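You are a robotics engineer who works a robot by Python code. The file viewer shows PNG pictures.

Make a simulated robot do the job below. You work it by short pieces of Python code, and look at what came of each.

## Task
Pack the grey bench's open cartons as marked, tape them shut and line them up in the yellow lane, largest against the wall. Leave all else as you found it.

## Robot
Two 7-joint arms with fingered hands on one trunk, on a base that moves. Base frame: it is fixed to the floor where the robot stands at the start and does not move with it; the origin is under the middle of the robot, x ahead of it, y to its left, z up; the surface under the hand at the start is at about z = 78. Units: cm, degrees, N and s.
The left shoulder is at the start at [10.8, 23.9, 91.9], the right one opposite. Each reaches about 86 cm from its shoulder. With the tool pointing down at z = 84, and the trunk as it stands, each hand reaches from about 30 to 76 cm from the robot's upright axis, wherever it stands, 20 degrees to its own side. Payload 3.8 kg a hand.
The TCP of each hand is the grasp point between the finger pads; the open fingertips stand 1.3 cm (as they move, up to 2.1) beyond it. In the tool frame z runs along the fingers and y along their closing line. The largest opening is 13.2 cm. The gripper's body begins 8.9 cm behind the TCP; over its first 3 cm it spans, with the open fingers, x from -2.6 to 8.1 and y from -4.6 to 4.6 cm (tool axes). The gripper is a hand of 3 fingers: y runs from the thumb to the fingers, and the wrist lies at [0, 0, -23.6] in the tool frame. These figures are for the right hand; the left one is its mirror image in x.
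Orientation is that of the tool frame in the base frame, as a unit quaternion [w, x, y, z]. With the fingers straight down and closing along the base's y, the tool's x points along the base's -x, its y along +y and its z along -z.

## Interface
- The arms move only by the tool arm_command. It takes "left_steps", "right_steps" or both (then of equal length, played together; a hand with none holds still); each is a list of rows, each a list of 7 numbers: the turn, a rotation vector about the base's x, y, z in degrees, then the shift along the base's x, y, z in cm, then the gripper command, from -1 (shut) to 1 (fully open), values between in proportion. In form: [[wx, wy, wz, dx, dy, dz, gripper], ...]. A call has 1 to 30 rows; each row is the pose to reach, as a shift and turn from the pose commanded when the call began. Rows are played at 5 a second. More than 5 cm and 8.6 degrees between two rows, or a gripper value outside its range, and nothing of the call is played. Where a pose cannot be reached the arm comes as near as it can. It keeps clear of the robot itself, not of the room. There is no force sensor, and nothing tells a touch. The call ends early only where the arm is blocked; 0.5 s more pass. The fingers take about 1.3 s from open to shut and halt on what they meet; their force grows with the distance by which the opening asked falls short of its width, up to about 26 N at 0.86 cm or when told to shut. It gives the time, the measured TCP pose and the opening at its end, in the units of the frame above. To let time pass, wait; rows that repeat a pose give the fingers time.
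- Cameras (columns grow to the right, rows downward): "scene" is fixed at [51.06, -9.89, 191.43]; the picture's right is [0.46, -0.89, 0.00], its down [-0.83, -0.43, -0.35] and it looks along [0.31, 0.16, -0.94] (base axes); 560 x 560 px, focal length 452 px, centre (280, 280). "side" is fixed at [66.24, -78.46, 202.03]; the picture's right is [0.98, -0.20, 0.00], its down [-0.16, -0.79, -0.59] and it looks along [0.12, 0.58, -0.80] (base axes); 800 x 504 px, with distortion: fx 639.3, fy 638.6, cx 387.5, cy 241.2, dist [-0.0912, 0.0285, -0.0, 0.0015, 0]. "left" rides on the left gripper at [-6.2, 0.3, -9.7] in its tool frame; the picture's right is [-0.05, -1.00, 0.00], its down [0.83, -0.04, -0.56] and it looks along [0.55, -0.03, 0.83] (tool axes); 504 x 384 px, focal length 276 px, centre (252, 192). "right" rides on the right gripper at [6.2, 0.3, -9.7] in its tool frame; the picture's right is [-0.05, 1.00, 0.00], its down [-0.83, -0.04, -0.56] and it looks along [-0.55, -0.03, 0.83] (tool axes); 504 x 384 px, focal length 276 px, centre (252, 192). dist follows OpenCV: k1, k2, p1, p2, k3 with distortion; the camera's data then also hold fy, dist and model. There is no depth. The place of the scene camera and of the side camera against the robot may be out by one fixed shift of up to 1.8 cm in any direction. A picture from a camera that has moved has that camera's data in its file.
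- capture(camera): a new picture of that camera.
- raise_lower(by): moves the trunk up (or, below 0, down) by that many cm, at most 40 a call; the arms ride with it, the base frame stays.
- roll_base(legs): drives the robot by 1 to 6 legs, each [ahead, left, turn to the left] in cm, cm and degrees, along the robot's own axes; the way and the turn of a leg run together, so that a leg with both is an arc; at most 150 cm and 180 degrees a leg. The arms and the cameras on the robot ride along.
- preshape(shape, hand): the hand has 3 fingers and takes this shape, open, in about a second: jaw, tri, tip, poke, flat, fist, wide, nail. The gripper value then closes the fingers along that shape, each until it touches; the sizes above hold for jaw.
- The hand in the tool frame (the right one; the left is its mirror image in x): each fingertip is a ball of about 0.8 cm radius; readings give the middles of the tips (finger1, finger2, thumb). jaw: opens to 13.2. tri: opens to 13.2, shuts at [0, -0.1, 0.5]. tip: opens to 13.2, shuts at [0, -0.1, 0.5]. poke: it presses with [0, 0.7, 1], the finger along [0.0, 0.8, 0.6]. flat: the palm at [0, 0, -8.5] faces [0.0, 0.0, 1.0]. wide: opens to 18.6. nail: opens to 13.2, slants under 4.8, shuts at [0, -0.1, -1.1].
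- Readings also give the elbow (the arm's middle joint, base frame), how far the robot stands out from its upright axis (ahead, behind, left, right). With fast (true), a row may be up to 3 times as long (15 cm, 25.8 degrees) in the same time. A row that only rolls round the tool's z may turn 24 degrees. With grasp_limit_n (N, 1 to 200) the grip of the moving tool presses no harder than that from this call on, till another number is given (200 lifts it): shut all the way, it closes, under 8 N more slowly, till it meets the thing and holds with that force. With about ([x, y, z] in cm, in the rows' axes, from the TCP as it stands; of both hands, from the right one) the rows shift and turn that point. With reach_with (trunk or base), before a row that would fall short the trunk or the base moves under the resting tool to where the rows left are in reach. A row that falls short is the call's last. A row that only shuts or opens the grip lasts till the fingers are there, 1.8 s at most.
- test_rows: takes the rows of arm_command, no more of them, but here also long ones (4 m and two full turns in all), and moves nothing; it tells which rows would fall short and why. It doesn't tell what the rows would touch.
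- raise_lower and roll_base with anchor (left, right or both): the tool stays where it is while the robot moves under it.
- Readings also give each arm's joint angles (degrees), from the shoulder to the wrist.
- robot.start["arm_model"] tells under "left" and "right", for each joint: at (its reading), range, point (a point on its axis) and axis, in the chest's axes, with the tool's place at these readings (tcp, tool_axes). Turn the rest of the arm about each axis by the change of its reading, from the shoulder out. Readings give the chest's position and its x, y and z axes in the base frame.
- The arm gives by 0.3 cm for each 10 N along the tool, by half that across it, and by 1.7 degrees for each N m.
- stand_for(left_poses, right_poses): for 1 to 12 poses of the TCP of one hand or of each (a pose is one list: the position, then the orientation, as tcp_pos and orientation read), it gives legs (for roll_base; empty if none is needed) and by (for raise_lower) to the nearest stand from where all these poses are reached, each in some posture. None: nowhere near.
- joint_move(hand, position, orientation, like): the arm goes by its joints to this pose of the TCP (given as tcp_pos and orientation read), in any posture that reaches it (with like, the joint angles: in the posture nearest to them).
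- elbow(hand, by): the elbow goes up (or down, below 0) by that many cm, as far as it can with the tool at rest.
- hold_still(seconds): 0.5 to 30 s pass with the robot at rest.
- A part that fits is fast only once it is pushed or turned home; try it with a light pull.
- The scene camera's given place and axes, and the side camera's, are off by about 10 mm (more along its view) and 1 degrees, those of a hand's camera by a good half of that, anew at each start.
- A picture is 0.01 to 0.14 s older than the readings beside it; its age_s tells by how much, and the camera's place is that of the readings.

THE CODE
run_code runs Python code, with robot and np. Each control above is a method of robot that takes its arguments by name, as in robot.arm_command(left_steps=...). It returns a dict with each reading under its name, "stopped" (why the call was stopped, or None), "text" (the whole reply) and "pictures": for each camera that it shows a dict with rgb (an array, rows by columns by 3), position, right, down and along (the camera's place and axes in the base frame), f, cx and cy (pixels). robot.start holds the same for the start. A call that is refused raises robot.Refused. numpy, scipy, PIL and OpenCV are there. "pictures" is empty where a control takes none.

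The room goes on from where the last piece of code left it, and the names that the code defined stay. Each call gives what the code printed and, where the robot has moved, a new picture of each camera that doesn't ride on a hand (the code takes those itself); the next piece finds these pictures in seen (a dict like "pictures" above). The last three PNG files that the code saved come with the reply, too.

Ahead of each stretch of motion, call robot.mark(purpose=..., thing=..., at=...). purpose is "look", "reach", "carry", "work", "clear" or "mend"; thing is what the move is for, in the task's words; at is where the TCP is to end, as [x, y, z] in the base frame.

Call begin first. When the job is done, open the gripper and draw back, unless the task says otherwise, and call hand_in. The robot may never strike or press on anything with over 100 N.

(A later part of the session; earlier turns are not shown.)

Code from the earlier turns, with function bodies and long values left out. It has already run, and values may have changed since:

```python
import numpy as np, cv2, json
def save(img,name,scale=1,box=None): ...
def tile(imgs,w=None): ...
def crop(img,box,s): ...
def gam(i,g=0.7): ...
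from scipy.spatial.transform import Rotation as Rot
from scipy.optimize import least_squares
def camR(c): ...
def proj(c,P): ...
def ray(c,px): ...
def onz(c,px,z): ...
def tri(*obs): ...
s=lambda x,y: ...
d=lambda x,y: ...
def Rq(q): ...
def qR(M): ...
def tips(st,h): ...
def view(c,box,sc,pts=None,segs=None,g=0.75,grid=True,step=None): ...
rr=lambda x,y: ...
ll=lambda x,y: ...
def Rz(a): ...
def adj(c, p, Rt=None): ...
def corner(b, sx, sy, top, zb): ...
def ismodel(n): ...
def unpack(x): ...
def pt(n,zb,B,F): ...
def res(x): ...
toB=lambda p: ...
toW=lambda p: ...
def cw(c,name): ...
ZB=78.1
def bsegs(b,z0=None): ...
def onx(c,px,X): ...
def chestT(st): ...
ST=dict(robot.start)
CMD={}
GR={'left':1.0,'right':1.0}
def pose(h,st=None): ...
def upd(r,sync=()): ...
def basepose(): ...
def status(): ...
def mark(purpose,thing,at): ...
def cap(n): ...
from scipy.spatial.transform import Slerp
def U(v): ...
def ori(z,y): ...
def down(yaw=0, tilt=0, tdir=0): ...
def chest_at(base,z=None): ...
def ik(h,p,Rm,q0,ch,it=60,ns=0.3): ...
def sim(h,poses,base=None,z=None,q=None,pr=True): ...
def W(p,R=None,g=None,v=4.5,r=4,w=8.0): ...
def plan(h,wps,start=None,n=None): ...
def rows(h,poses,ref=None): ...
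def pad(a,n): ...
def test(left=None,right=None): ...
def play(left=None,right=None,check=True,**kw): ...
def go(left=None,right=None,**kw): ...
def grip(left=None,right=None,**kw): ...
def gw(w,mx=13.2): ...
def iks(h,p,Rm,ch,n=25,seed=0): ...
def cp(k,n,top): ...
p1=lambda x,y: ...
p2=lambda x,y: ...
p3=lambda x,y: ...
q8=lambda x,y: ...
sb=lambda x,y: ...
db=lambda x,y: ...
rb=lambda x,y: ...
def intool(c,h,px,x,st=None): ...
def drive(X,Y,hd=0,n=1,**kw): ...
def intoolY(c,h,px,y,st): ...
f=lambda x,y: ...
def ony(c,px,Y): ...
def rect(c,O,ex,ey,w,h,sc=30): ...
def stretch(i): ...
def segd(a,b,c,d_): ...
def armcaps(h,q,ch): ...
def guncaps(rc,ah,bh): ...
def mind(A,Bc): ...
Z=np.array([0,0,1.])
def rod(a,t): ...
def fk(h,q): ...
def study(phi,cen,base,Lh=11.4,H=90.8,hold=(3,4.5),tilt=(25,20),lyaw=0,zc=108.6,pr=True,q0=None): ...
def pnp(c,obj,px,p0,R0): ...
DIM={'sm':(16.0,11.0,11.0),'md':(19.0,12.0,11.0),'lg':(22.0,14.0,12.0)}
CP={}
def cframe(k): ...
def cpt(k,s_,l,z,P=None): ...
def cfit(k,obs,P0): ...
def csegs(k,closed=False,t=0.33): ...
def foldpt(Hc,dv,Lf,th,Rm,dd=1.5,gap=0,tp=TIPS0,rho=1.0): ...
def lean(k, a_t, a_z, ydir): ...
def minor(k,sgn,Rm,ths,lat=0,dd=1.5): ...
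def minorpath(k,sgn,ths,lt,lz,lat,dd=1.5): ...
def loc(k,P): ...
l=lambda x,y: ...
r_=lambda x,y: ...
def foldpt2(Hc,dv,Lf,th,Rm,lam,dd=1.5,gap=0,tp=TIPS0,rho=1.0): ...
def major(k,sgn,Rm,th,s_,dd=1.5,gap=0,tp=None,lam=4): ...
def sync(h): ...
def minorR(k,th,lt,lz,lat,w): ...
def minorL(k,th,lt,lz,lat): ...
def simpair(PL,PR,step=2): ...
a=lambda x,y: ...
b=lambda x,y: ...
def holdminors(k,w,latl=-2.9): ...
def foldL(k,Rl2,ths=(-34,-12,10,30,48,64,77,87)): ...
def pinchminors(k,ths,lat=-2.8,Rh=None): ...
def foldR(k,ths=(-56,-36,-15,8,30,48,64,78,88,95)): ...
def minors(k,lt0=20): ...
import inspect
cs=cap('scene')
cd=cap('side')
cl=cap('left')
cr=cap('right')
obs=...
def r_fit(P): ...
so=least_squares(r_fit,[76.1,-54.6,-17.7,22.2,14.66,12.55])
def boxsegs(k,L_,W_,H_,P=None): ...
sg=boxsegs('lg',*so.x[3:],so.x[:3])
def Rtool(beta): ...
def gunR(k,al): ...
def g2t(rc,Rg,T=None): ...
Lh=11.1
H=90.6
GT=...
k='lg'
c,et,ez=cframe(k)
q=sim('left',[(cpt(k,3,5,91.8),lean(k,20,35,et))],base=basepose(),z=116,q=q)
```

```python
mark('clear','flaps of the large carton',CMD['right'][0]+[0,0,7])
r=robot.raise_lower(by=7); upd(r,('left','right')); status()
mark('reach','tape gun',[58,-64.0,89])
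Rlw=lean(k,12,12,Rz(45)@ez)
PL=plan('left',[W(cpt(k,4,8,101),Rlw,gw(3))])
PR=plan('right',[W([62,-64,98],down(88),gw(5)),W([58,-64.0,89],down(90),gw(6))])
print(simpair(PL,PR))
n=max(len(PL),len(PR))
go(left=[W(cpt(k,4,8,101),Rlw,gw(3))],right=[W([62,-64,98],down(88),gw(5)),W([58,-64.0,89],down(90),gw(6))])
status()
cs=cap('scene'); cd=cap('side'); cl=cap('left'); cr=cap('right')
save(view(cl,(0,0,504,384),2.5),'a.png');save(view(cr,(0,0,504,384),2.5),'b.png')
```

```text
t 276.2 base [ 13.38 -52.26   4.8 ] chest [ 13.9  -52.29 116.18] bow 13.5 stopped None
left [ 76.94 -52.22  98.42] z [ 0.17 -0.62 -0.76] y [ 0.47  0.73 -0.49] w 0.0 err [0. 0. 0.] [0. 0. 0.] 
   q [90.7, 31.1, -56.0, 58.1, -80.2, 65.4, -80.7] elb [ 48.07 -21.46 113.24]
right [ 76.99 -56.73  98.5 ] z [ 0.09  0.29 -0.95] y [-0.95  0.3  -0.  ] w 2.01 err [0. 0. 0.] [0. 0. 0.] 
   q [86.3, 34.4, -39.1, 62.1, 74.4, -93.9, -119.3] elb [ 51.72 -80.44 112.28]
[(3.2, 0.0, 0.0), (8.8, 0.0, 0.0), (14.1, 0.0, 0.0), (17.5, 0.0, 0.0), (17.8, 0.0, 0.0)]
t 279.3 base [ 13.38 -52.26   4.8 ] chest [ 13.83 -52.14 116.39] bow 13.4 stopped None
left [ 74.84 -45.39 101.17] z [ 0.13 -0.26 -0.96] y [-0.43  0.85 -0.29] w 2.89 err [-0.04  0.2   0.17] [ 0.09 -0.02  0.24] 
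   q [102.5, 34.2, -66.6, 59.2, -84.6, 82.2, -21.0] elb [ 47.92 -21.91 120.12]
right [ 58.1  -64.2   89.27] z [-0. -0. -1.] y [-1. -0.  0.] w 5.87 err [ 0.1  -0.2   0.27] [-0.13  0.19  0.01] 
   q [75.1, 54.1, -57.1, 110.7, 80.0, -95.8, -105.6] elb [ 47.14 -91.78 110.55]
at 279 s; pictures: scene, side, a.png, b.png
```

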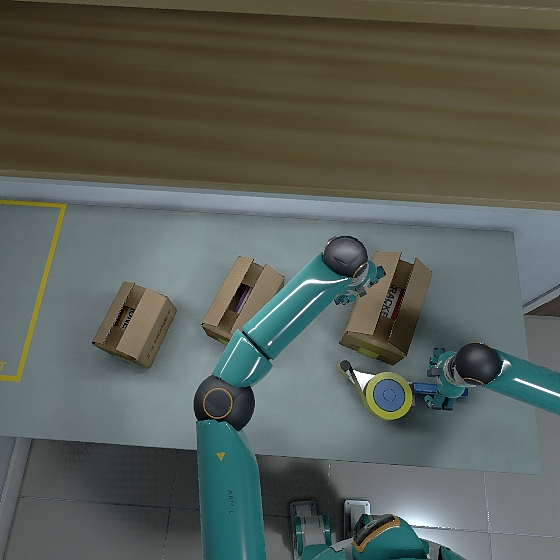

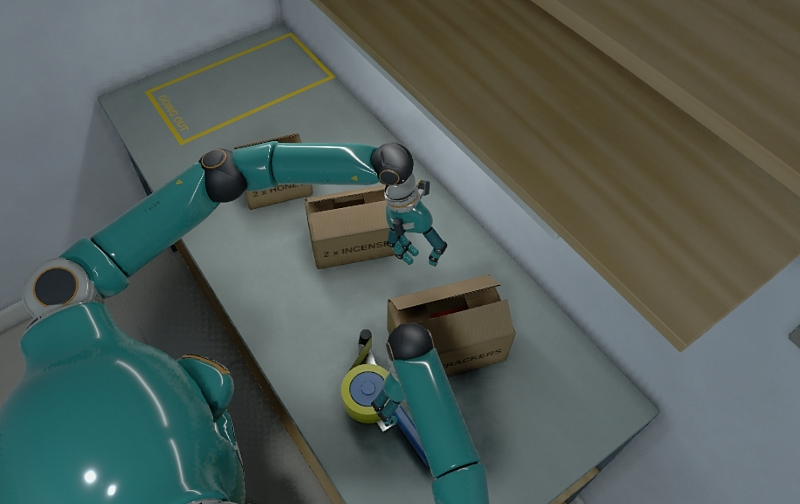

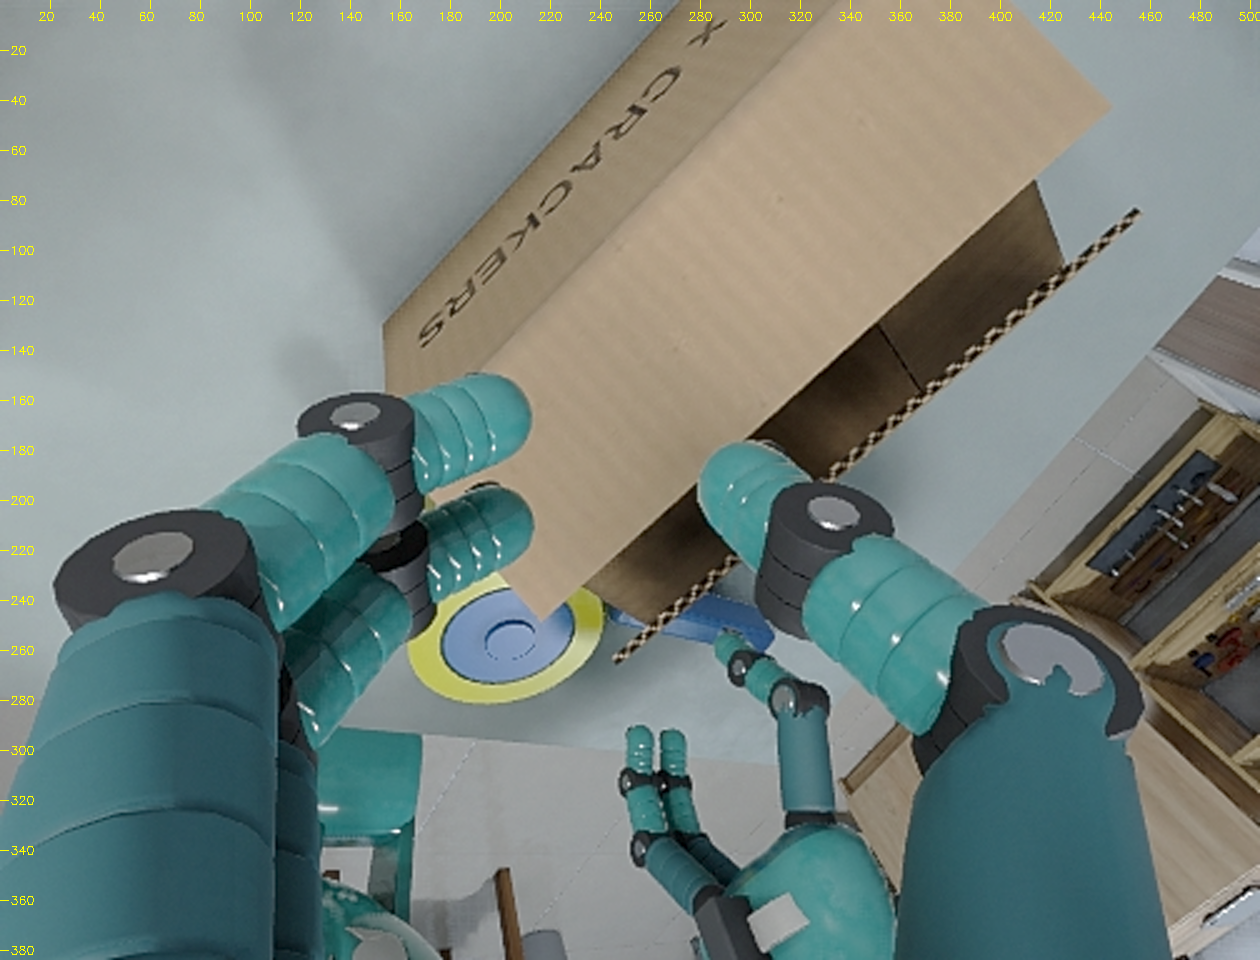

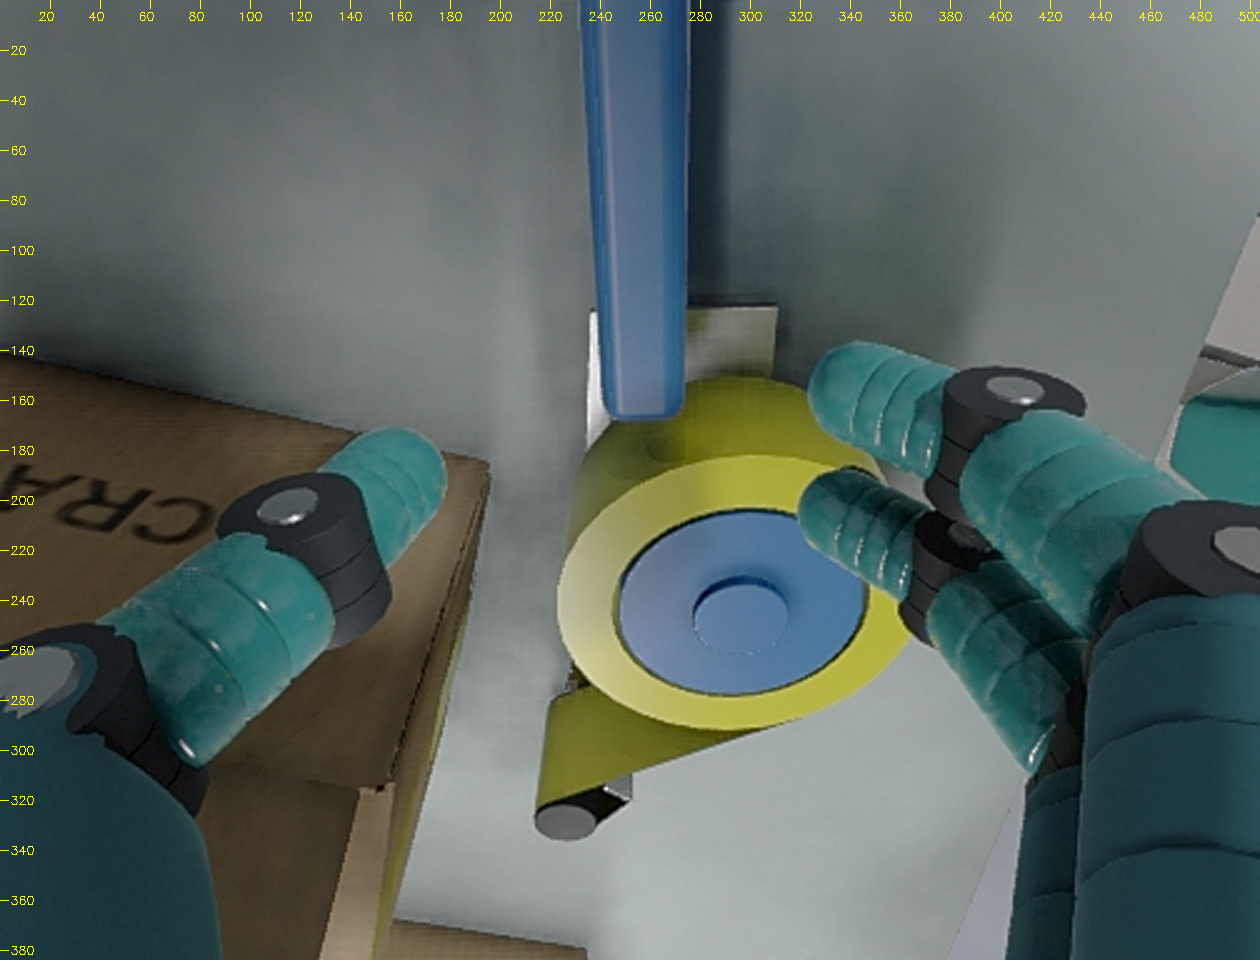

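```python
cr0=cr; cs0=cs; cd0=cd
save(tile([view(cr,(200,260,290,350),8),view(cs,(330,352,380,402),14)]),'a.png')
save(tile([view(cd,(345,322,390,377),14),view(cr,(220,100,330,190),7)]),'b.png')
for z in (81.5,82.2,83):
    print(z,[np.round(onz(cr,p,z),2) for p in((232.5,0),(276,0),(241,165),(274,165))])
print('roller',tri((cr,(226.5,329)),(cs,(345.3,365.3)),(cd,(365.8,334.2))))
print('hub',tri((cr,(296.5,248)),(cs,(389.5,395)),(cd,(368.3,388))))
print('plate',[np.round(onz(cr,p,78.45),2) for p in((236,125),(311,123))])
```

```text
81.5 [array([ 58.51, -70.76,  81.5 ]), array([ 56.31, -70.64,  81.5 ]), array([ 58.79, -61.43,  81.5 ]), array([ 56.52, -61.3 ,  81.5 ])]
82.2 [array([ 58.47, -70.73,  82.2 ]), array([ 56.36, -70.62,  82.2 ]), array([ 58.74, -61.79,  82.2 ]), array([ 56.56, -61.67,  82.2 ])]
83 [array([ 58.43, -70.7 ,  83.  ]), array([ 56.42, -70.59,  83.  ]), array([ 58.68, -62.2 ,  83.  ]), array([ 56.62, -62.08,  83.  ])]
roller (array([ 61.58, -44.95,  83.39]), [0.2, 0.06, 0.14])
hub (array([ 55.3 , -55.35,  83.6 ]), [0.24, 0.11, 0.14])
plate [array([ 59.12, -63.22,  78.45]), array([ 53.54, -63.07,  78.45])]
at 279 s; pictures: a.png, b.png
```

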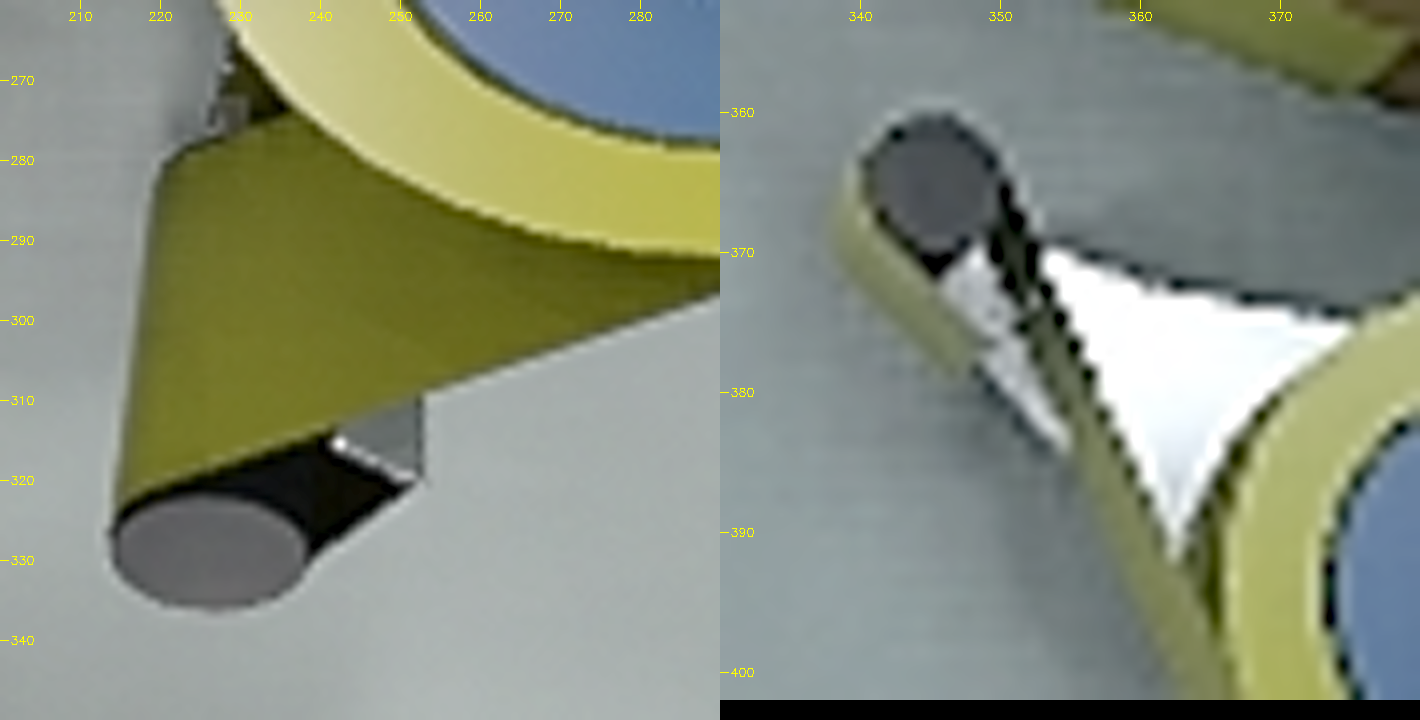

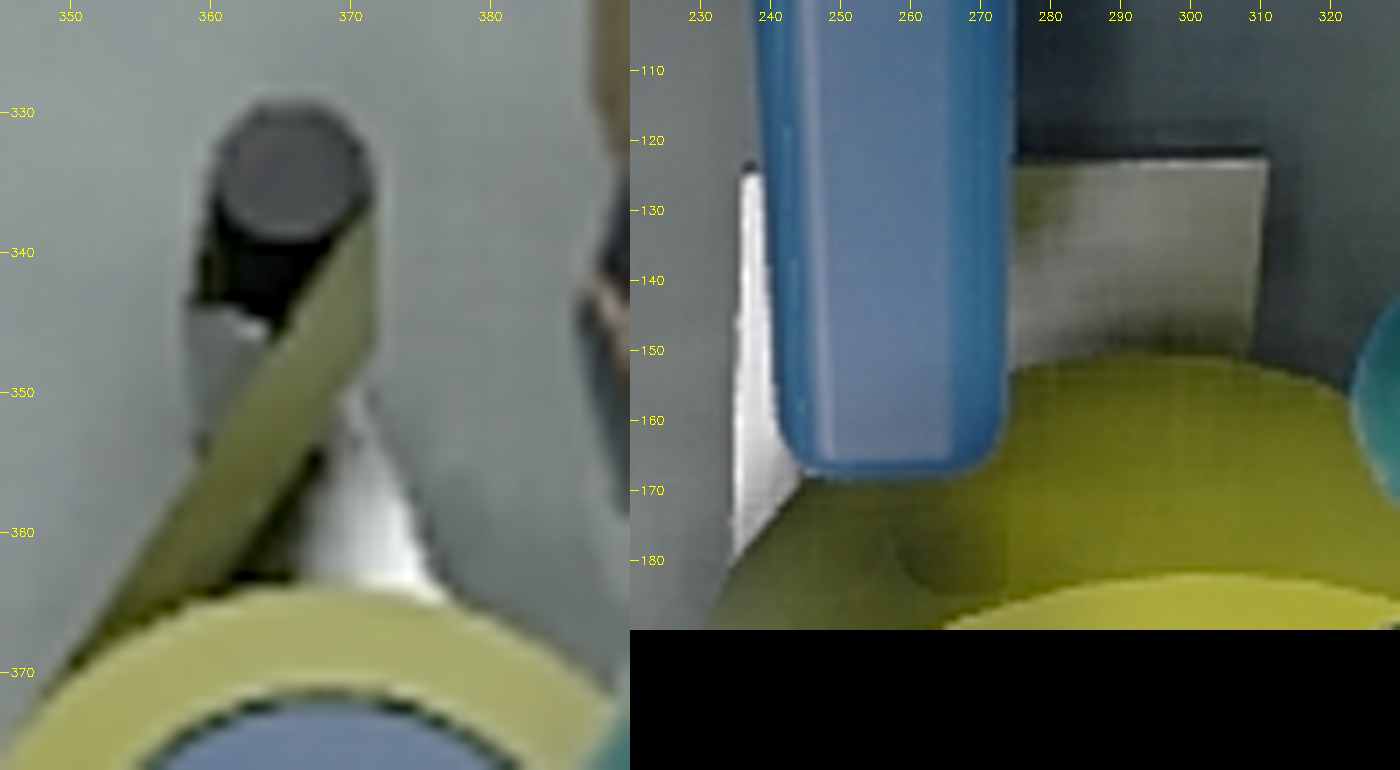

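```python
bt=tri((cr,(252.6,320)),(cd,(358.5,343.7)));br=tri((cr,(241.5,315)),(cd,(364,345.5))); print(bt,br)
print(onz(cr,(252.6,320),83.3),onz(cr,(226.5,329),83.4),onz(cr,(214,328),83.4),onz(cr,(238.4,330),83.4))
Rg0=down(88.5); pg0=np.array([57.5,-63.75,81.0])
mark('reach','tape gun',pg0)
go(right=[W(pg0+[0,0,4],Rg0,gw(5),r=1),W(pg0,Rg0,gw(4.6),v=2.5)],left=[W(cpt(k,4.5,9,101),lean(k,12,12,Rz(85)@ez),gw(3.6))])
status()
grip(right=-1,grasp_limit_n=200)
status()
cs=cap('scene'); cd=cap('side'); cl=cap('left'); cr=cap('right')
print(ST['right_fingertips'])
save(view(cl,(0,0,504,384),2.5),'a.png');save(view(cr,(0,0,504,384),2.5),'b.png')
```

```text
(array([ 59.04, -45.98,  83.27]), [0.23, 0.23]) (array([ 59.89, -46.93,  83.29]), [0.1, 0.1])
[ 58.81 -46.17  83.3 ] [ 61.37 -45.01  83.4 ] [ 62.54 -45.25  83.4 ] [ 60.25 -44.78  83.4 ]
t 281.1 base [ 13.38 -52.26   4.8 ] chest [ 13.84 -52.15 116.39] bow 13.4 stopped None
left [ 74.56 -44.34 101.33] z [ 0.13 -0.25 -0.96] y [-0.91  0.35 -0.21] w 3.38 err [-0.16  0.15  0.33] [ 0.48  0.08 -0.06] 
   q [102.5, 35.9, -67.6, 60.5, -83.7, 82.2, 19.8] elb [ 47.94 -20.85 120.38]
right [ 57.39 -63.66  81.37] z [-0. -0. -1.] y [-1.    0.03  0.  ] w 4.64 err [-0.11  0.09  0.37] [-0.22  0.13 -0.14] 
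   q [68.6, 50.5, -62.0, 107.8, 71.1, -89.3, -105.2] elb [ 46.35 -91.22 106.23]
t 283.1 base [ 13.38 -52.26   4.8 ] chest [ 13.84 -52.14 116.39] bow 13.4 stopped None
left [ 74.56 -44.32 101.33] z [ 0.13 -0.25 -0.96] y [-0.91  0.35 -0.21] w 3.39 err [-0.16  0.17  0.33] [ 0.58  0.12 -0.06] 
   q [102.5, 35.9, -67.5, 60.5, -83.7, 82.2, 19.7] elb [ 47.94 -20.85 120.38]
right [ 57.4  -63.68  81.36] z [-0. -0. -1.] y [-1.    0.03  0.  ] w 1.79 err [-0.1   0.07  0.36] [-0.16  0.03 -0.04] 
   q [68.6, 50.5, -62.0, 107.8, 71.1, -89.3, -105.2] elb [ 46.35 -91.22 106.23]
[[1.25, 1.64, 0.5], [-1.2, 1.49, 0.46], [0.03, -1.7, 0.39]]
at 283 s; pictures: scene, side, a.png, b.png
```

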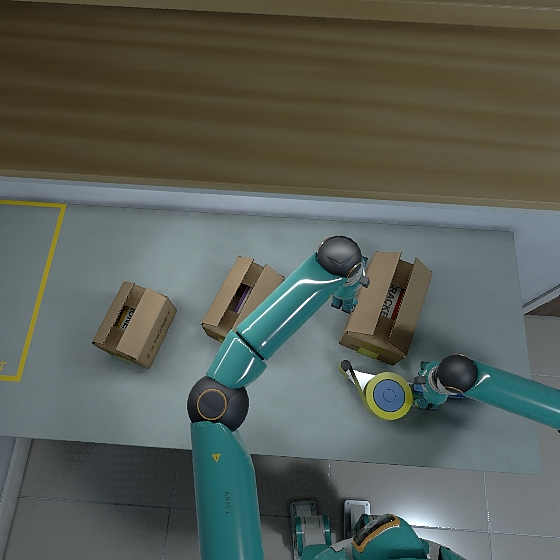

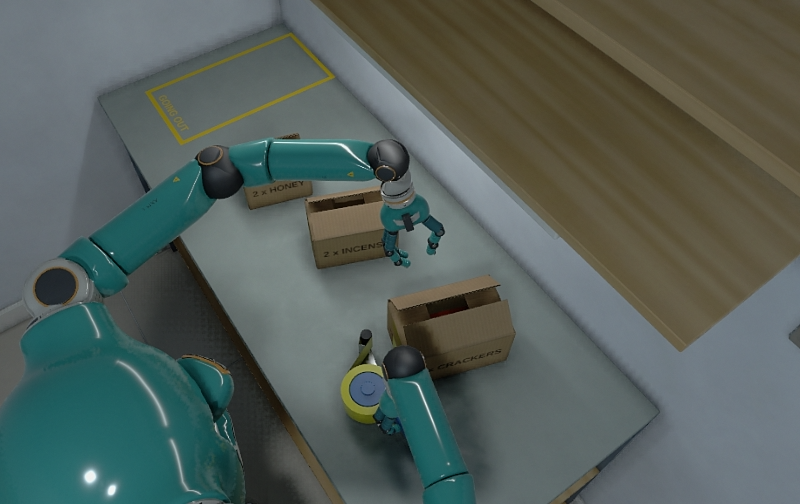

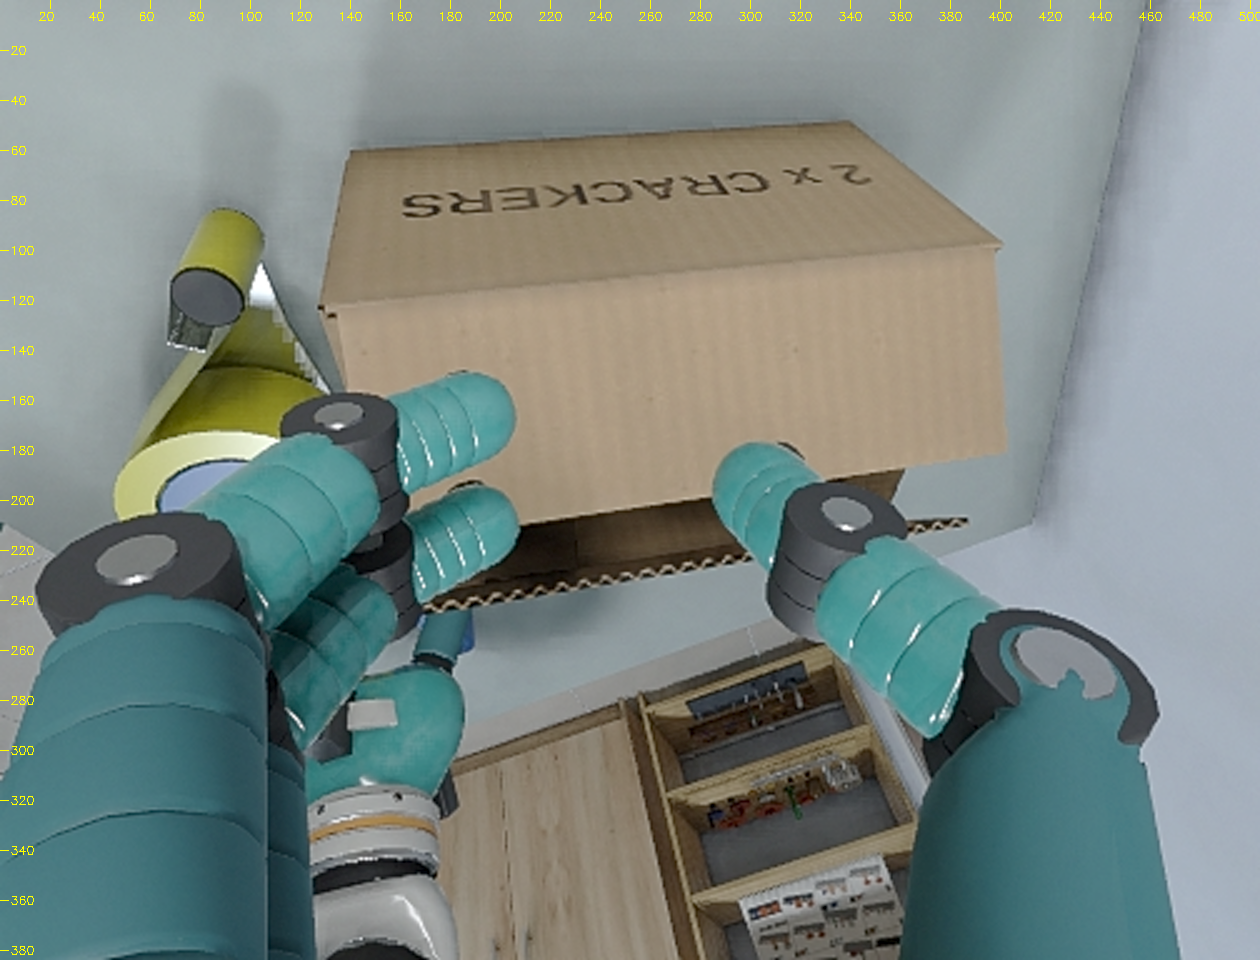

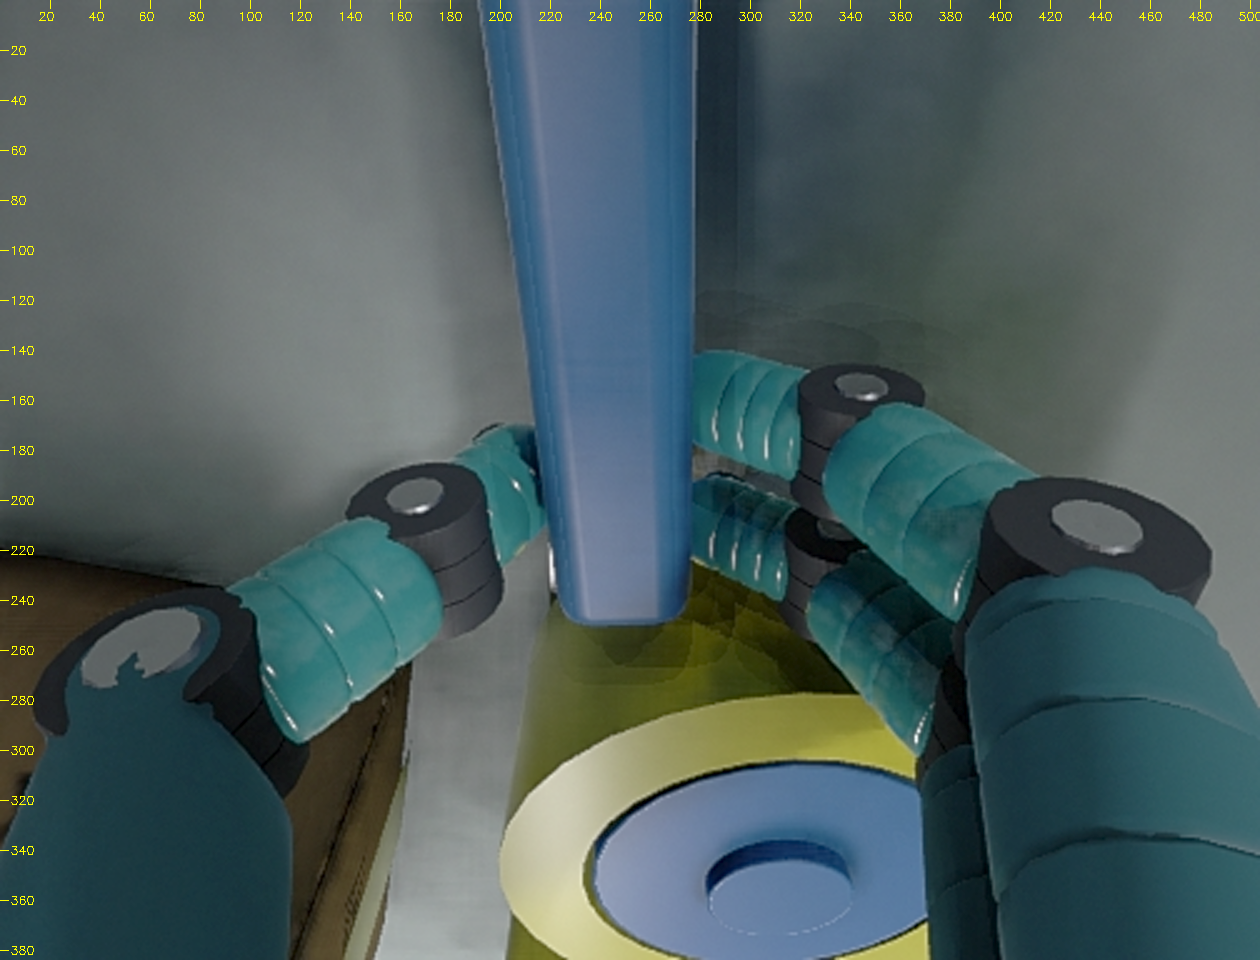

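```python
cr_home=cr; cs_home=cs; cd_home=cd
HOME_T=pose('right'); HOME_G=(np.array([61.45,-45.0,80.9]),down(88.55))
GT=(HOME_G[1].T@(HOME_T[0]-HOME_G[0]),HOME_G[1].T@HOME_T[1]); GT0=GT; print(GT)
print(toW(ST['chest position']),chestT(ST))
def chest2(base,z):
    x=np.interp(z,[93.07,108.61,116.3],[7.02,3.8,0.45]); bow=np.interp(z,[93.07,108.61,116.3],[36.7,25.5,13.4])
    M=Rz(base[2])@Rot.from_euler('y',bow,degrees=True).as_matrix()
    return M,np.array([base[0],base[1],0])+Rz(base[2])@np.array([x,0,z])
def stroke_study(k,ch,Lh,H,path=None,q=None):
    q=np.array([100,60,-60,70,110,-50,0.]) if q is None else q
    for s_,z,al in path or [(-Lh-3,H-5.5,88),(-Lh-1.2,H-5.5,88),(-Lh-1.2,H+1.2,85),(0,H+1.2,75),(Lh+1.2,H+1.2,50),(Lh+1.2,H-2,42),(Lh+1.2,H-7.5,42),(Lh+1.2,H-7.5,65)]:
        rc=cpt(k,s_,0,z); Rg=gunR(k,al); p,Rm=g2t(rc,Rg); q[3]=max(q[3],30); q,e,elb=ik('right',p,Rm,q,ch,it=60)
        M,pc=ch; torso=[('torso',pc+M@[0,-5,-3],pc+M@[0,5,-3],15),('belly',pc+M@[0,-3,-15],pc+M@[0,3,-15],14)]
        print('  ',np.round(p),'err %.1f'%e,np.round(q).astype(int),np.round(elb),*mind(torso,armcaps('right',q,ch)[1:]+guncaps(rc,Rg[:,0],Rg[:,1])))
stroke_study(k,chestT(ST),11.1,90.6)
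for z in (113,110):
    print(z); stroke_study(k,chest2(basepose(),z),11.1,90.6)
```

```text
(array([18.78,  3.58, -0.46]), array([[ 1., -0.,  0.],
       [ 0.,  1.,  0.],
       [-0., -0.,  1.]]))
[ 13.84 -52.14 116.39] (array([[ 0.97, -0.08,  0.23],
       [ 0.08,  1.  ,  0.02],
       [-0.23,  0.  ,  0.97]]), array([ 13.84, -52.14, 116.39]))
   [ 92. -60. 104.] err 4.3 [ 82  31 -32  16 144 -70  -8] [ 51. -80. 110.] 24.5 torso fore
   [ 90. -60. 104.] err 2.7 [ 87  27 -23   2 136 -77 -13] [ 52. -77. 112.] 23.7 torso fore
   [ 90. -59. 111.] err 0.5 [ 86  30  -8  16 117 -73  -3] [ 52. -79. 113.] 24.6 torso fore
   [ 75. -54. 111.] err 0.0 [ 52  35  -8  90 104 -51  26] [ 43. -88.  97.] 25.7 torso fore
   [ 55. -48. 108.] err 0.0 [ 34  36 -18 132  69 -38  37] [ 34. -91.  92.] 17.3 torso cam
   [ 53. -47. 104.] err 0.0 [ 27  36 -24 132  68 -32  23] [ 31. -92.  90.] 14.9 torso cam
   [ 53. -47.  98.] err 0.0 [ 24  39 -30 127  77 -24   8] [ 29. -93.  90.] 16.2 torso cam
   [ 60. -50. 102.] err 0.0 [ 31  39 -22 119  91 -30  25] [ 33. -93.  92.] 22.2 torso fore
113
   [ 92. -60. 104.] err 2.0 [ 89  34 -25  16 137 -72  -5] [ 53. -80. 108.] 25.1 torso fore
   [ 90. -60. 104.] err 0.1 [ 91  31  -6  11 118 -75  -6] [ 53. -79. 109.] 24.8 torso fore
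   [ 90. -59. 111.] err 0.0 [ 84  33  -1  36 109 -71  11] [ 53. -81. 106.] 25.5 torso fore
   [ 75. -54. 111.] err 0.0 [ 57  35  -2  95  97 -55  35] [ 45. -87.  94.] 25.9 torso fore
   [ 55. -48. 108.] err 0.0 [ 40  34 -12 137  66 -46  45] [ 37. -89.  88.] 16.2 torso fore
   [ 53. -47. 104.] err 0.0 [ 33  33 -17 138  62 -41  31] [ 33. -90.  86.] 13.3 torso cam
   [ 53. -47.  98.] err 0.0 [ 27  35 -22 133  68 -33  18] [ 30. -91.  85.] 14.1 torso cam
   [ 60. -50. 102.] err 0.0 [ 35  35 -14 125  81 -39  36] [ 34. -91.  87.] 20.7 torso fore
110
   [ 92. -60. 104.] err 0.1 [ 98  35 -12  11 122 -76  -3] [ 55. -79. 107.] 25.4 torso fore
   [ 90. -60. 104.] err 0.0 [ 85  34  -2  37 112 -70  10] [ 53. -82. 101.] 25.7 torso fore
   [ 90. -59. 111.] err 0.0 [ 87  36   2  46 105 -70  19] [ 53. -82. 102.] 26.0 torso fore
   [ 75. -54. 111.] err 0.0 [ 63  37   0  99  95 -56  42] [ 47. -87.  92.] 26.4 torso fore
   [ 55. -48. 108.] err 0.0 [ 49  36  -9 141  63 -50  54] [ 41. -89.  86.] 15.3 torso fore
   [ 53. -47. 104.] err 0.0 [ 40  35 -14 143  59 -45  41] [ 36. -90.  84.] 12.2 torso cam
   [ 53. -47.  98.] err 0.0 [ 32  35 -18 139  62 -37  28] [ 32. -91.  82.] 12.5 torso cam
   [ 60. -50. 102.] err 0.0 [ 40  35 -10 130  76 -43  45] [ 36. -90.  84.] 19.7 torso fore
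at 283 s; pictures: none, as the robot has not moved
```

```python
th_=np.radians(np.arange(0,360,30))
GP=np.array([[r*np.cos(t)+a,r*np.sin(t)+b,n] for a,b,r in((0,0,1.2),(10.5,5.9,5.45)) for t in th_ for n in(-2.6,0,2.7)]+[[a,b,n] for a in(18,24,30) for b in(2.3,4.6) for n in(-1.3,1.3)]+[[18.3,1.9,2.7],[18.3,7.5,2.7],[1.16,2.52,2.5],[1.16,2.52,-2.5],[5,0.3,2.7]])
def t2g(p,Rm,T=None):
    tp,tR=T or GT; Rg=Rm@tR.T; return p-Rg@tp,Rg
def cart_clear(k,P,flap=42):
    L_,W_,H_=DIM[k]; c,et,ez=cframe(k); d=P-np.array([*CP[k][:2],0]); s_=d@et; l_=np.abs(d@ez); z=P[:,2]
    hw=W_/2+0.33; top=ZB+H_+0.6+np.clip((hw-l_)*np.tan(np.radians(flap)),0,hw*np.sin(np.radians(flap)))
    return np.linalg.norm(np.maximum(np.c_[np.abs(s_)-L_/2-0.1,l_-hw,z-top],0),axis=1).min()
def swingcheck(PR,PL=None,step=2,ks=('lg','md','sm'),flap=42,ch=None,qr=None,ql=None):
    ch=ch or chestT(ST); ql=ST['left_joint angles'] if ql is None else ql; qr=ST['right_joint angles'] if qr is None else qr
    PL=pad(PL or [(*CMD['left'],GR['left'])],len(PR)); PR=pad(PR,len(PL))
    for i in list(range(0,len(PR)-1,step))+[len(PR)-1]:
        ql,e1,_=ik('left',*PL[i][:2],ql,ch,it=25); qr=np.array(qr,float); qr[3]=max(qr[3],20); qr,e2,el=ik('right',*PR[i][:2],qr,ch,it=30)
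        rc,Rg=t2g(*PR[i][:2]); P=rc+GP@Rg.T
        print(i,np.round(PR[i][0]),'roller',np.round(rc),'cart %.1f'%min(cart_clear(k_,P,flap) for k_ in ks),'zmin %.0f max %.0f'%(P[:,2].min(),P[:,2].max()),'L',*mind(armcaps('left',ql,ch),armcaps('right',qr,ch)+guncaps(rc,Rg[:,0],Rg[:,1])),'e %.1f %.1f'%(e1,e2),np.round(qr).astype(int),np.round(el).astype(int))
    return qr,ql
def slerpR(A,B,u): return Slerp([0,1],Rot.from_matrix([A,B]))(u).as_matrix()
Lh=11.1;H=90.6
pA=CMD['right'][0]+[0,0,3.5]; RA=CMD['right'][1]
RC=gunR(k,35)@GT[1]
pD,RD=g2t(cpt(k,-Lh-3,-5,95),gunR(k,78))
wR=[W([58,-69,96],slerpR(RA,RC,0.3),r=5),W([66,-68,104],RC,r=6),W(pD,RD)]
PR=plan('right',wR,start=(pA,RA,-1)); print(len(PR))
Rhold=lean(k,15,0,-ez)
PL=plan('left',[W(cpt(k,7.5,6,104),lean(k,15,8,Rz(130)@ez)),W(cpt(k,7.5,0,103),Rhold,gw(4))],n=len(PR))
swingcheck(PR,PL)
print(test(right=PR,left=PL))
```

```text
36
0 [ 58. -64.  85.] roller [ 62. -46.  85.] cart 2.5 zmin 82 max 88 L 17.0 knuck nose e 0.0 0.0 [  74   55  -64  109   80  -88 -103] [ 47 -92 110]
2 [ 58. -65.  88.] roller [ 65. -48.  89.] cart 0.2 zmin 85 max 92 L 13.2 knuck nose e 0.0 0.0 [  76   60  -63  106   92  -85 -103] [ 46 -94 113]
4 [ 58. -67.  91.] roller [ 67. -50.  92.] cart 0.0 zmin 87 max 96 L 10.5 knuck nose e 0.0 0.0 [  77   65  -61  103  103  -84 -103] [ 45 -96 114]
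6 [ 58. -67.  93.] roller [ 69. -52.  94.] cart 0.0 zmin 89 max 99 L 9.6 knuck nose e 0.0 0.0 [  77   67  -61  100  110  -84 -103] [ 44 -97 115]
8 [ 58. -68.  94.] roller [ 71. -54.  96.] cart 0.0 zmin 90 max 101 L 9.8 knuck nose e 0.0 0.0 [  76   69  -59   97  117  -84 -103] [ 44 -98 115]
10 [ 59. -68.  96.] roller [ 73. -56.  97.] cart 0.0 zmin 91 max 103 L 10.8 knuck nose e 0.0 0.0 [  74   70  -56   93  123  -85 -101] [ 43 -98 115]
12 [ 59. -69.  97.] roller [ 76. -58.  97.] cart 0.0 zmin 93 max 105 L 10.3 knuck roll e 0.0 0.0 [ 70  70 -52  88 129 -85 -97] [ 42 -99 114]
14 [ 60. -69.  98.] roller [ 78. -61.  97.] cart 1.1 zmin 94 max 107 L 10.2 knuck roll e 0.0 0.0 [ 63  69 -44  85 134 -85 -91] [ 41 -99 111]
16 [ 61. -69.  99.] roller [ 80. -64.  96.] cart 2.3 zmin 94 max 107 L 10.7 knuck roll e 0.0 0.0 [ 55  66 -34  83 137 -83 -82] [  40 -100  108]
18 [ 63. -68. 101.] roller [ 81. -67.  95.] cart 2.4 zmin 93 max 108 L 11.5 knuck roll e 0.0 0.0 [ 47  62 -22  84 136 -81 -71] [  38 -100  105]
20 [ 64. -68. 102.] roller [ 81. -69.  93.] cart 2.6 zmin 92 max 107 L 12.7 knuck roll e 0.0 0.0 [ 39  56 -11  87 134 -75 -57] [ 36 -99 101]
22 [ 66. -68. 103.] roller [ 81. -70.  92.] cart 3.4 zmin 91 max 109 L 13.3 knuck roll e 0.0 0.0 [ 35  51  -3  90 129 -70 -44] [ 35 -98  98]
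24 [ 67. -68. 104.] roller [ 81. -71.  91.] cart 3.9 zmin 90 max 111 L 12.5 knuck handle e 0.0 0.0 [ 34  46   1  93 124 -65 -33] [ 34 -96  96]
26 [ 69. -67. 105.] roller [ 81. -71.  91.] cart 3.8 zmin 89 max 113 L 10.7 knuck handle e 0.0 0.0 [ 34  43   4  93 120 -63 -23] [ 35 -95  95]
28 [ 71. -67. 106.] roller [ 81. -70.  91.] cart 3.3 zmin 89 max 115 L 9.3 palm handle e 0.0 0.0 [ 37  41   5  92 116 -62 -16] [ 36 -94  95]
30 [ 75. -66. 108.] roller [ 83. -69.  91.] cart 1.2 zmin 90 max 118 L 8.5 palm handle e 0.0 0.0 [ 45  40   3  83 114 -65  -8] [ 40 -92  97]
32 [ 80. -65. 111.] roller [ 85. -66.  92.] cart 0.3 zmin 91 max 121 L 11.6 wrist handle e 0.0 0.0 [ 58  38   2  67 113 -68   0] [ 45 -89 101]
34 [ 86. -64. 113.] roller [ 87. -64.  94.] cart 1.5 zmin 93 max 124 L 15.9 knuck knuck e 0.0 0.0 [ 73  36   1  44 111 -73   3] [ 49 -85 107]
35 [ 87. -64. 114.] roller [ 88. -64.  95.] cart 1.8 zmin 94 max 125 L 16.9 knuck knuck e 0.0 0.0 [ 79  34   2  34 109 -76   2] [ 51 -83 110]
(False, 'right hand would fall short: row 29 (row 29: the arm is stretched; short by 3.0 cm and 338.0 degrees; another posture of the arm reaches the last pose; with reach_with the robot looks for a place from which the rows are in reach)')
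at 283 s; pictures: scene, side
```

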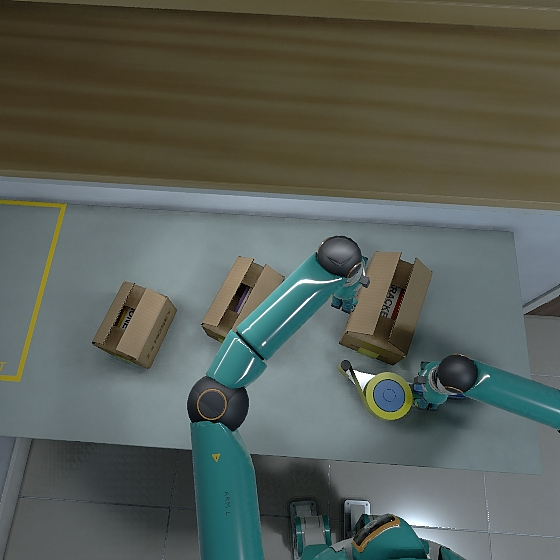

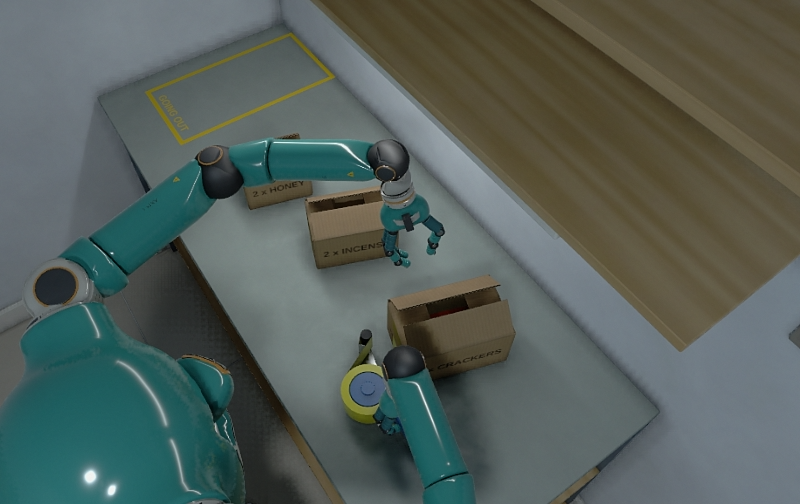

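```python
print('plate edge',[ (HOME_G[1].T@(onz(cs_home,p,78.45)-HOME_G[0])) for p in((352.8,369.5),(362,372.7),(375,375))])
def vmap(ps,base,z):
    M0,p0=chestT(ST); M1,p1=chest2(base,z); A=M0@M1.T
    return [(p0+A@(p[0]-p1),A@p[1],p[2] if len(p)>2 else -1) for p in ps]
def rawtest(**PL):
    PL={h:p for h,p in PL.items() if p}; n=max(len(p) for p in PL.values())
    r=robot.test_rows(**{h+'_steps':rows(h,pad(p,n)) for h,p in PL.items()})
    return ' | '.join(l for l in r['text'].split('\n') if 'fingertips' not in l)
def spath(k,Lh,H,dep=5.5,a0=81):
    return [(-Lh-3,H-dep,a0),(-Lh-1.0,H-dep,a0),(-Lh-1.0,H+1.0,72),(-Lh/2,H+1.0,70),(0,H+1.0,70),(Lh/2,H+1.0,62),(Lh+1.0,H+1.0,50),(Lh+1.0,H-2,42),(Lh+1.0,H-7.5,42),(Lh+1.0,H-7.5,65)]
pre=[(np.array([57.4,-63.7,97]),RA,-1),(np.array([62,-68,104]),gunR(k,20)@GT[1],-1),(*g2t(cpt(k,-Lh,-8,97),gunR(k,60)),-1)]
SP=[(*g2t(cpt(k,s_,0,z),gunR(k,al)),-1) for s_,z,al in spath(k,Lh,H)]
b0=basepose()
for hd,z in((4.8,116.3),(4.8,110),(4.8,107),(15,116.3),(15,112),(22,116.3),(22,112)):
    print(hd,z,rawtest(right=pre[:2]+vmap(pre[2:]+SP,(b0[0],b0[1],hd),z))[:600])
```

```text
plate edge [array([ 2.46, -0.23,  2.45]), array([4.76, 0.35, 2.45]), array([7.98, 0.61, 2.45])]
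4.8 116.3 right hand would fall short: row 4, 6 (row 4: the arm is stretched; short by 15.0 cm and 306.0 degrees; another posture of the arm reaches the last pose; with reach_with the robot looks for a place from which the rows are in reach)
4.8 110 every row is in reach
4.8 107 right hand would fall short: row 11, 12 (row 11: joint 4, 5 at its end (1 is at the shoulder); short by 5.0 cm and 9.0 degrees; another posture of the arm reaches the last pose; with reach_with the robot looks for a place from which the rows are in reach)
15 116.3 right hand would fall short: row 4, 9, 13 (row 4: the arm is stretched; short by 14.3 cm and 293.0 degrees; another posture of the arm reaches the last pose; with reach_with the robot looks for a place from which the rows are in reach)
15 112 right hand would fall short: row 4, 9, 10, 11, 12 (row 4: joint 6 at its end (1 is at the shoulder); short by 14.0 cm and 289.0 degrees; another posture of the arm reaches the last pose; with reach_with the robot looks for a place from which the rows are in reach)
22 116.3 right hand would fall short: row 10, 11, 13 (row 10: joint 4 at its end (1 is at the shoulder); short by 9.6 cm and 325.0 degrees; another posture of the arm reaches the last pose; with reach_with the robot looks for a place from which the rows are in reach)
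22 112 right hand would fall short: row 4, 10, 11, 12, 13 (row 4: joint 6 at its end (1 is at the shoulder); short by 13.7 cm and 283.0 degrees; another posture of the arm reaches the last pose; with reach_with the robot looks for a place from which the rows are in reach)
at 283 s; pictures: scene, side
```

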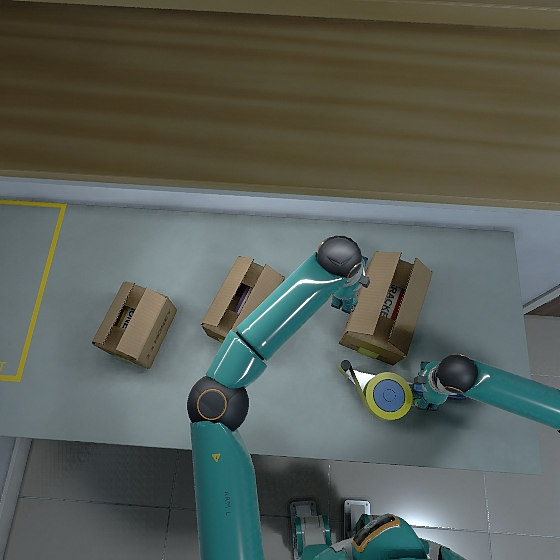

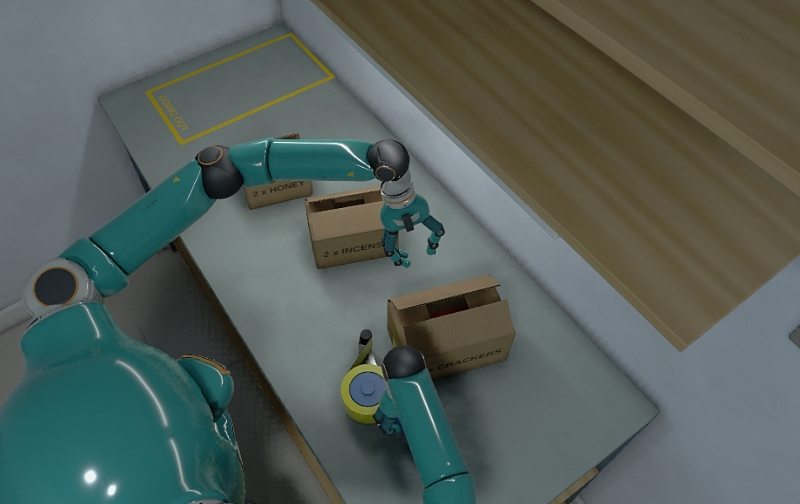

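```python
mark('reach','tape gun',CMD['right'][0])
r=robot.raise_lower(by=-6.0,anchor='both'); upd(r,('left','right')); status()
pA=CMD['right'][0]+[0,0,3.5]; RA=CMD['right'][1]
RC=gunR(k,30)@GT[1]
pD,RD=g2t(cpt(k,-Lh-3.5,-10,90),gunR(k,72)); pE,RE=g2t(cpt(k,-Lh-3.5,0,H-5.5),gunR(k,81))
wR=[W([55,-66,97],slerpR(RA,RC,0.08),r=4),W([57,-70,102],slerpR(RA,RC,0.55),r=5),W([66,-71,103],RC,r=6),W(pD,RD,r=3),W(pE,RE)]
PR=plan('right',wR,start=(pA,RA,-1)); print(len(PR))
PL=plan('left',[W(cpt(k,6,10,103),lean(k,15,12,Rz(130)@ez)),W(cpt(k,7.5,0,99),Rhold,gw(4))],n=len(PR))
swingcheck(PR,PL)
print(test(right=PR,left=PL))
idx=list(range(3,len(PR),4))+[len(PR)-1]
print(rawtest(right=[PR[i] for i in idx]+SP))
```

```text
t 284.7 base [ 13.38 -52.26   4.8 ] chest [ 16.97 -52.09 109.83] bow 24.2 stopped None
left [ 74.66 -44.45 101.41] z [ 0.13 -0.25 -0.96] y [-0.91  0.35 -0.21] w 3.39 err [0. 0. 0.] [0. 0. 0.] 
   q [116.8, 43.0, -63.1, 68.5, -82.8, 89.6, 26.2] elb [ 50.5  -19.32 116.36]
right [ 57.4  -63.65  81.41] z [ 0. -0. -1.] y [-1.    0.03 -0.  ] w 1.78 err [0. 0. 0.] [0. 0. 0.] 
   q [80.6, 57.4, -54.3, 119.1, 77.9, -97.5, -98.0] elb [ 49.58 -92.37 101.89]
40
0 [ 57. -64.  87.] roller [ 61. -45.  86.] cart 3.2 zmin 83 max 89 L 16.6 knuck nose e 0.0 0.0 [ 92  63 -60 121  89 -94 -95] [ 50 -93 108]
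2 [ 56. -65.  93.] roller [ 62. -47.  93.] cart 3.7 zmin 90 max 96 L 11.2 knuck nose e 0.0 0.0 [101  71 -60 121 103 -93 -94] [ 49 -95 113]
4 [ 55. -66.  95.] roller [ 62. -48.  96.] cart 3.1 zmin 92 max 99 L 9.2 knuck nose e 0.0 0.0 [105  74 -63 120 109 -91 -95] [ 48 -96 115]
6 [ 55. -66.  97.] roller [ 64. -49.  98.] cart 1.5 zmin 93 max 102 L 7.3 knuck nose e 0.0 0.0 [106  78 -64 117 117 -89 -95] [ 46 -97 116]
8 [ 56. -67.  98.] roller [ 67. -52. 100.] cart 1.6 zmin 94 max 105 L 6.7 knuck nose e 0.0 0.0 [104  82 -63 112 125 -87 -94] [ 45 -99 116]
10 [ 56. -68. 100.] roller [ 70. -55. 101.] cart 3.0 zmin 95 max 108 L 8.9 knuck nose e 0.0 0.0 [ 98  86 -60 108 135 -84 -93] [  43 -101  115]
12 [ 57. -69. 100.] roller [ 73. -58. 101.] cart 4.5 zmin 96 max 109 L 11.5 knuck nose e 0.0 0.0 [ 91  89 -55 105 141 -82 -91] [  41 -102  115]
14 [ 57. -69. 101.] roller [ 75. -61. 101.] cart 6.0 zmin 97 max 110 L 13.4 knuck roll e 0.0 0.0 [ 82  90 -49 103 147 -80 -88] [  40 -103  113]
16 [ 58. -70. 102.] roller [ 76. -64. 100.] cart 7.1 zmin 98 max 110 L 13.9 knuck roll e 0.0 0.0 [ 70  90 -38 101 151 -78 -84] [  39 -104  111]
18 [ 59. -70. 102.] roller [ 78. -67.  99.] cart 6.4 zmin 97 max 110 L 14.5 knuck roll e 0.0 0.0 [ 56  86 -22 100 151 -76 -76] [  38 -104  108]
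20 [ 60. -70. 102.] roller [ 79. -69.  98.] cart 6.0 zmin 96 max 110 L 15.2 knuck roll e 0.0 0.0 [ 45  76  -5 100 144 -76 -63] [  37 -104  102]
22 [ 62. -71. 103.] roller [ 80. -71.  96.] cart 6.0 zmin 94 max 109 L 16.1 knuck roll e 0.0 0.0 [ 40  66   5 101 137 -75 -51] [  36 -102   97]
24 [ 64. -71. 103.] roller [ 80. -73.  93.] cart 6.6 zmin 92 max 108 L 17.1 knuck roll e 0.0 0.0 [ 37  58  12 103 131 -70 -37] [  35 -101   93]
26 [ 67. -71. 103.] roller [ 81. -74.  91.] cart 7.0 zmin 90 max 110 L 17.5 knuck roll e 0.0 0.0 [ 37  53  14 103 126 -66 -26] [ 35 -99  90]
28 [ 69. -70. 104.] roller [ 82. -74.  90.] cart 6.8 zmin 89 max 112 L 16.1 knuck handle e 0.0 0.0 [ 40  50  15 101 121 -64 -16] [ 36 -98  90]
30 [ 72. -70. 105.] roller [ 83. -73.  89.] cart 5.7 zmin 88 max 113 L 14.4 palm handle e 0.0 0.0 [ 46  48  13  97 118 -65  -8] [ 39 -96  90]
32 [ 77. -69. 107.] roller [ 85. -71.  89.] cart 3.5 zmin 88 max 116 L 14.0 palm handle e 0.0 0.0 [ 56  47   9  85 116 -67   1] [ 43 -94  92]
34 [ 82. -69. 108.] roller [ 86. -69.  90.] cart 2.2 zmin 88 max 119 L 16.6 wrist handle e 0.0 0.0 [ 67  46   6  71 114 -71   9] [ 48 -91  95]
36 [ 86. -66. 108.] roller [ 88. -66.  89.] cart 2.3 zmin 87 max 119 L 17.4 knuck knuck e 0.0 0.0 [ 76  41   4  58 111 -72  11] [ 51 -87  97]
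38 [ 90. -61. 105.] roller [ 90. -61.  86.] cart 2.1 zmin 85 max 116 L 16.3 knuck knuck e 0.0 0.0 [ 83  35   2  45 108 -71   7] [ 53 -83  99]
39 [ 90. -60. 104.] roller [ 90. -59.  85.] cart 2.3 zmin 84 max 115 L 16.4 knuck knuck e 0.0 0.0 [ 85  33   4  39 106 -72   6] [ 53 -81 100]
(False, 'right hand would fall short: row 28 (row 28: the arm is stretched; short by 2.6 cm and 334.0 degrees; another posture of the arm reaches the last pose; with reach_with the robot looks for a place from which the rows are in reach)')
right hand would fall short: row 10, 14 (row 10: the arm is stretched; short by 10.2 cm and 330.0 degrees; another posture of the arm reaches the last pose; with reach_with the robot looks for a place from which the rows are in reach)
at 285 s; pictures: scene, side
```

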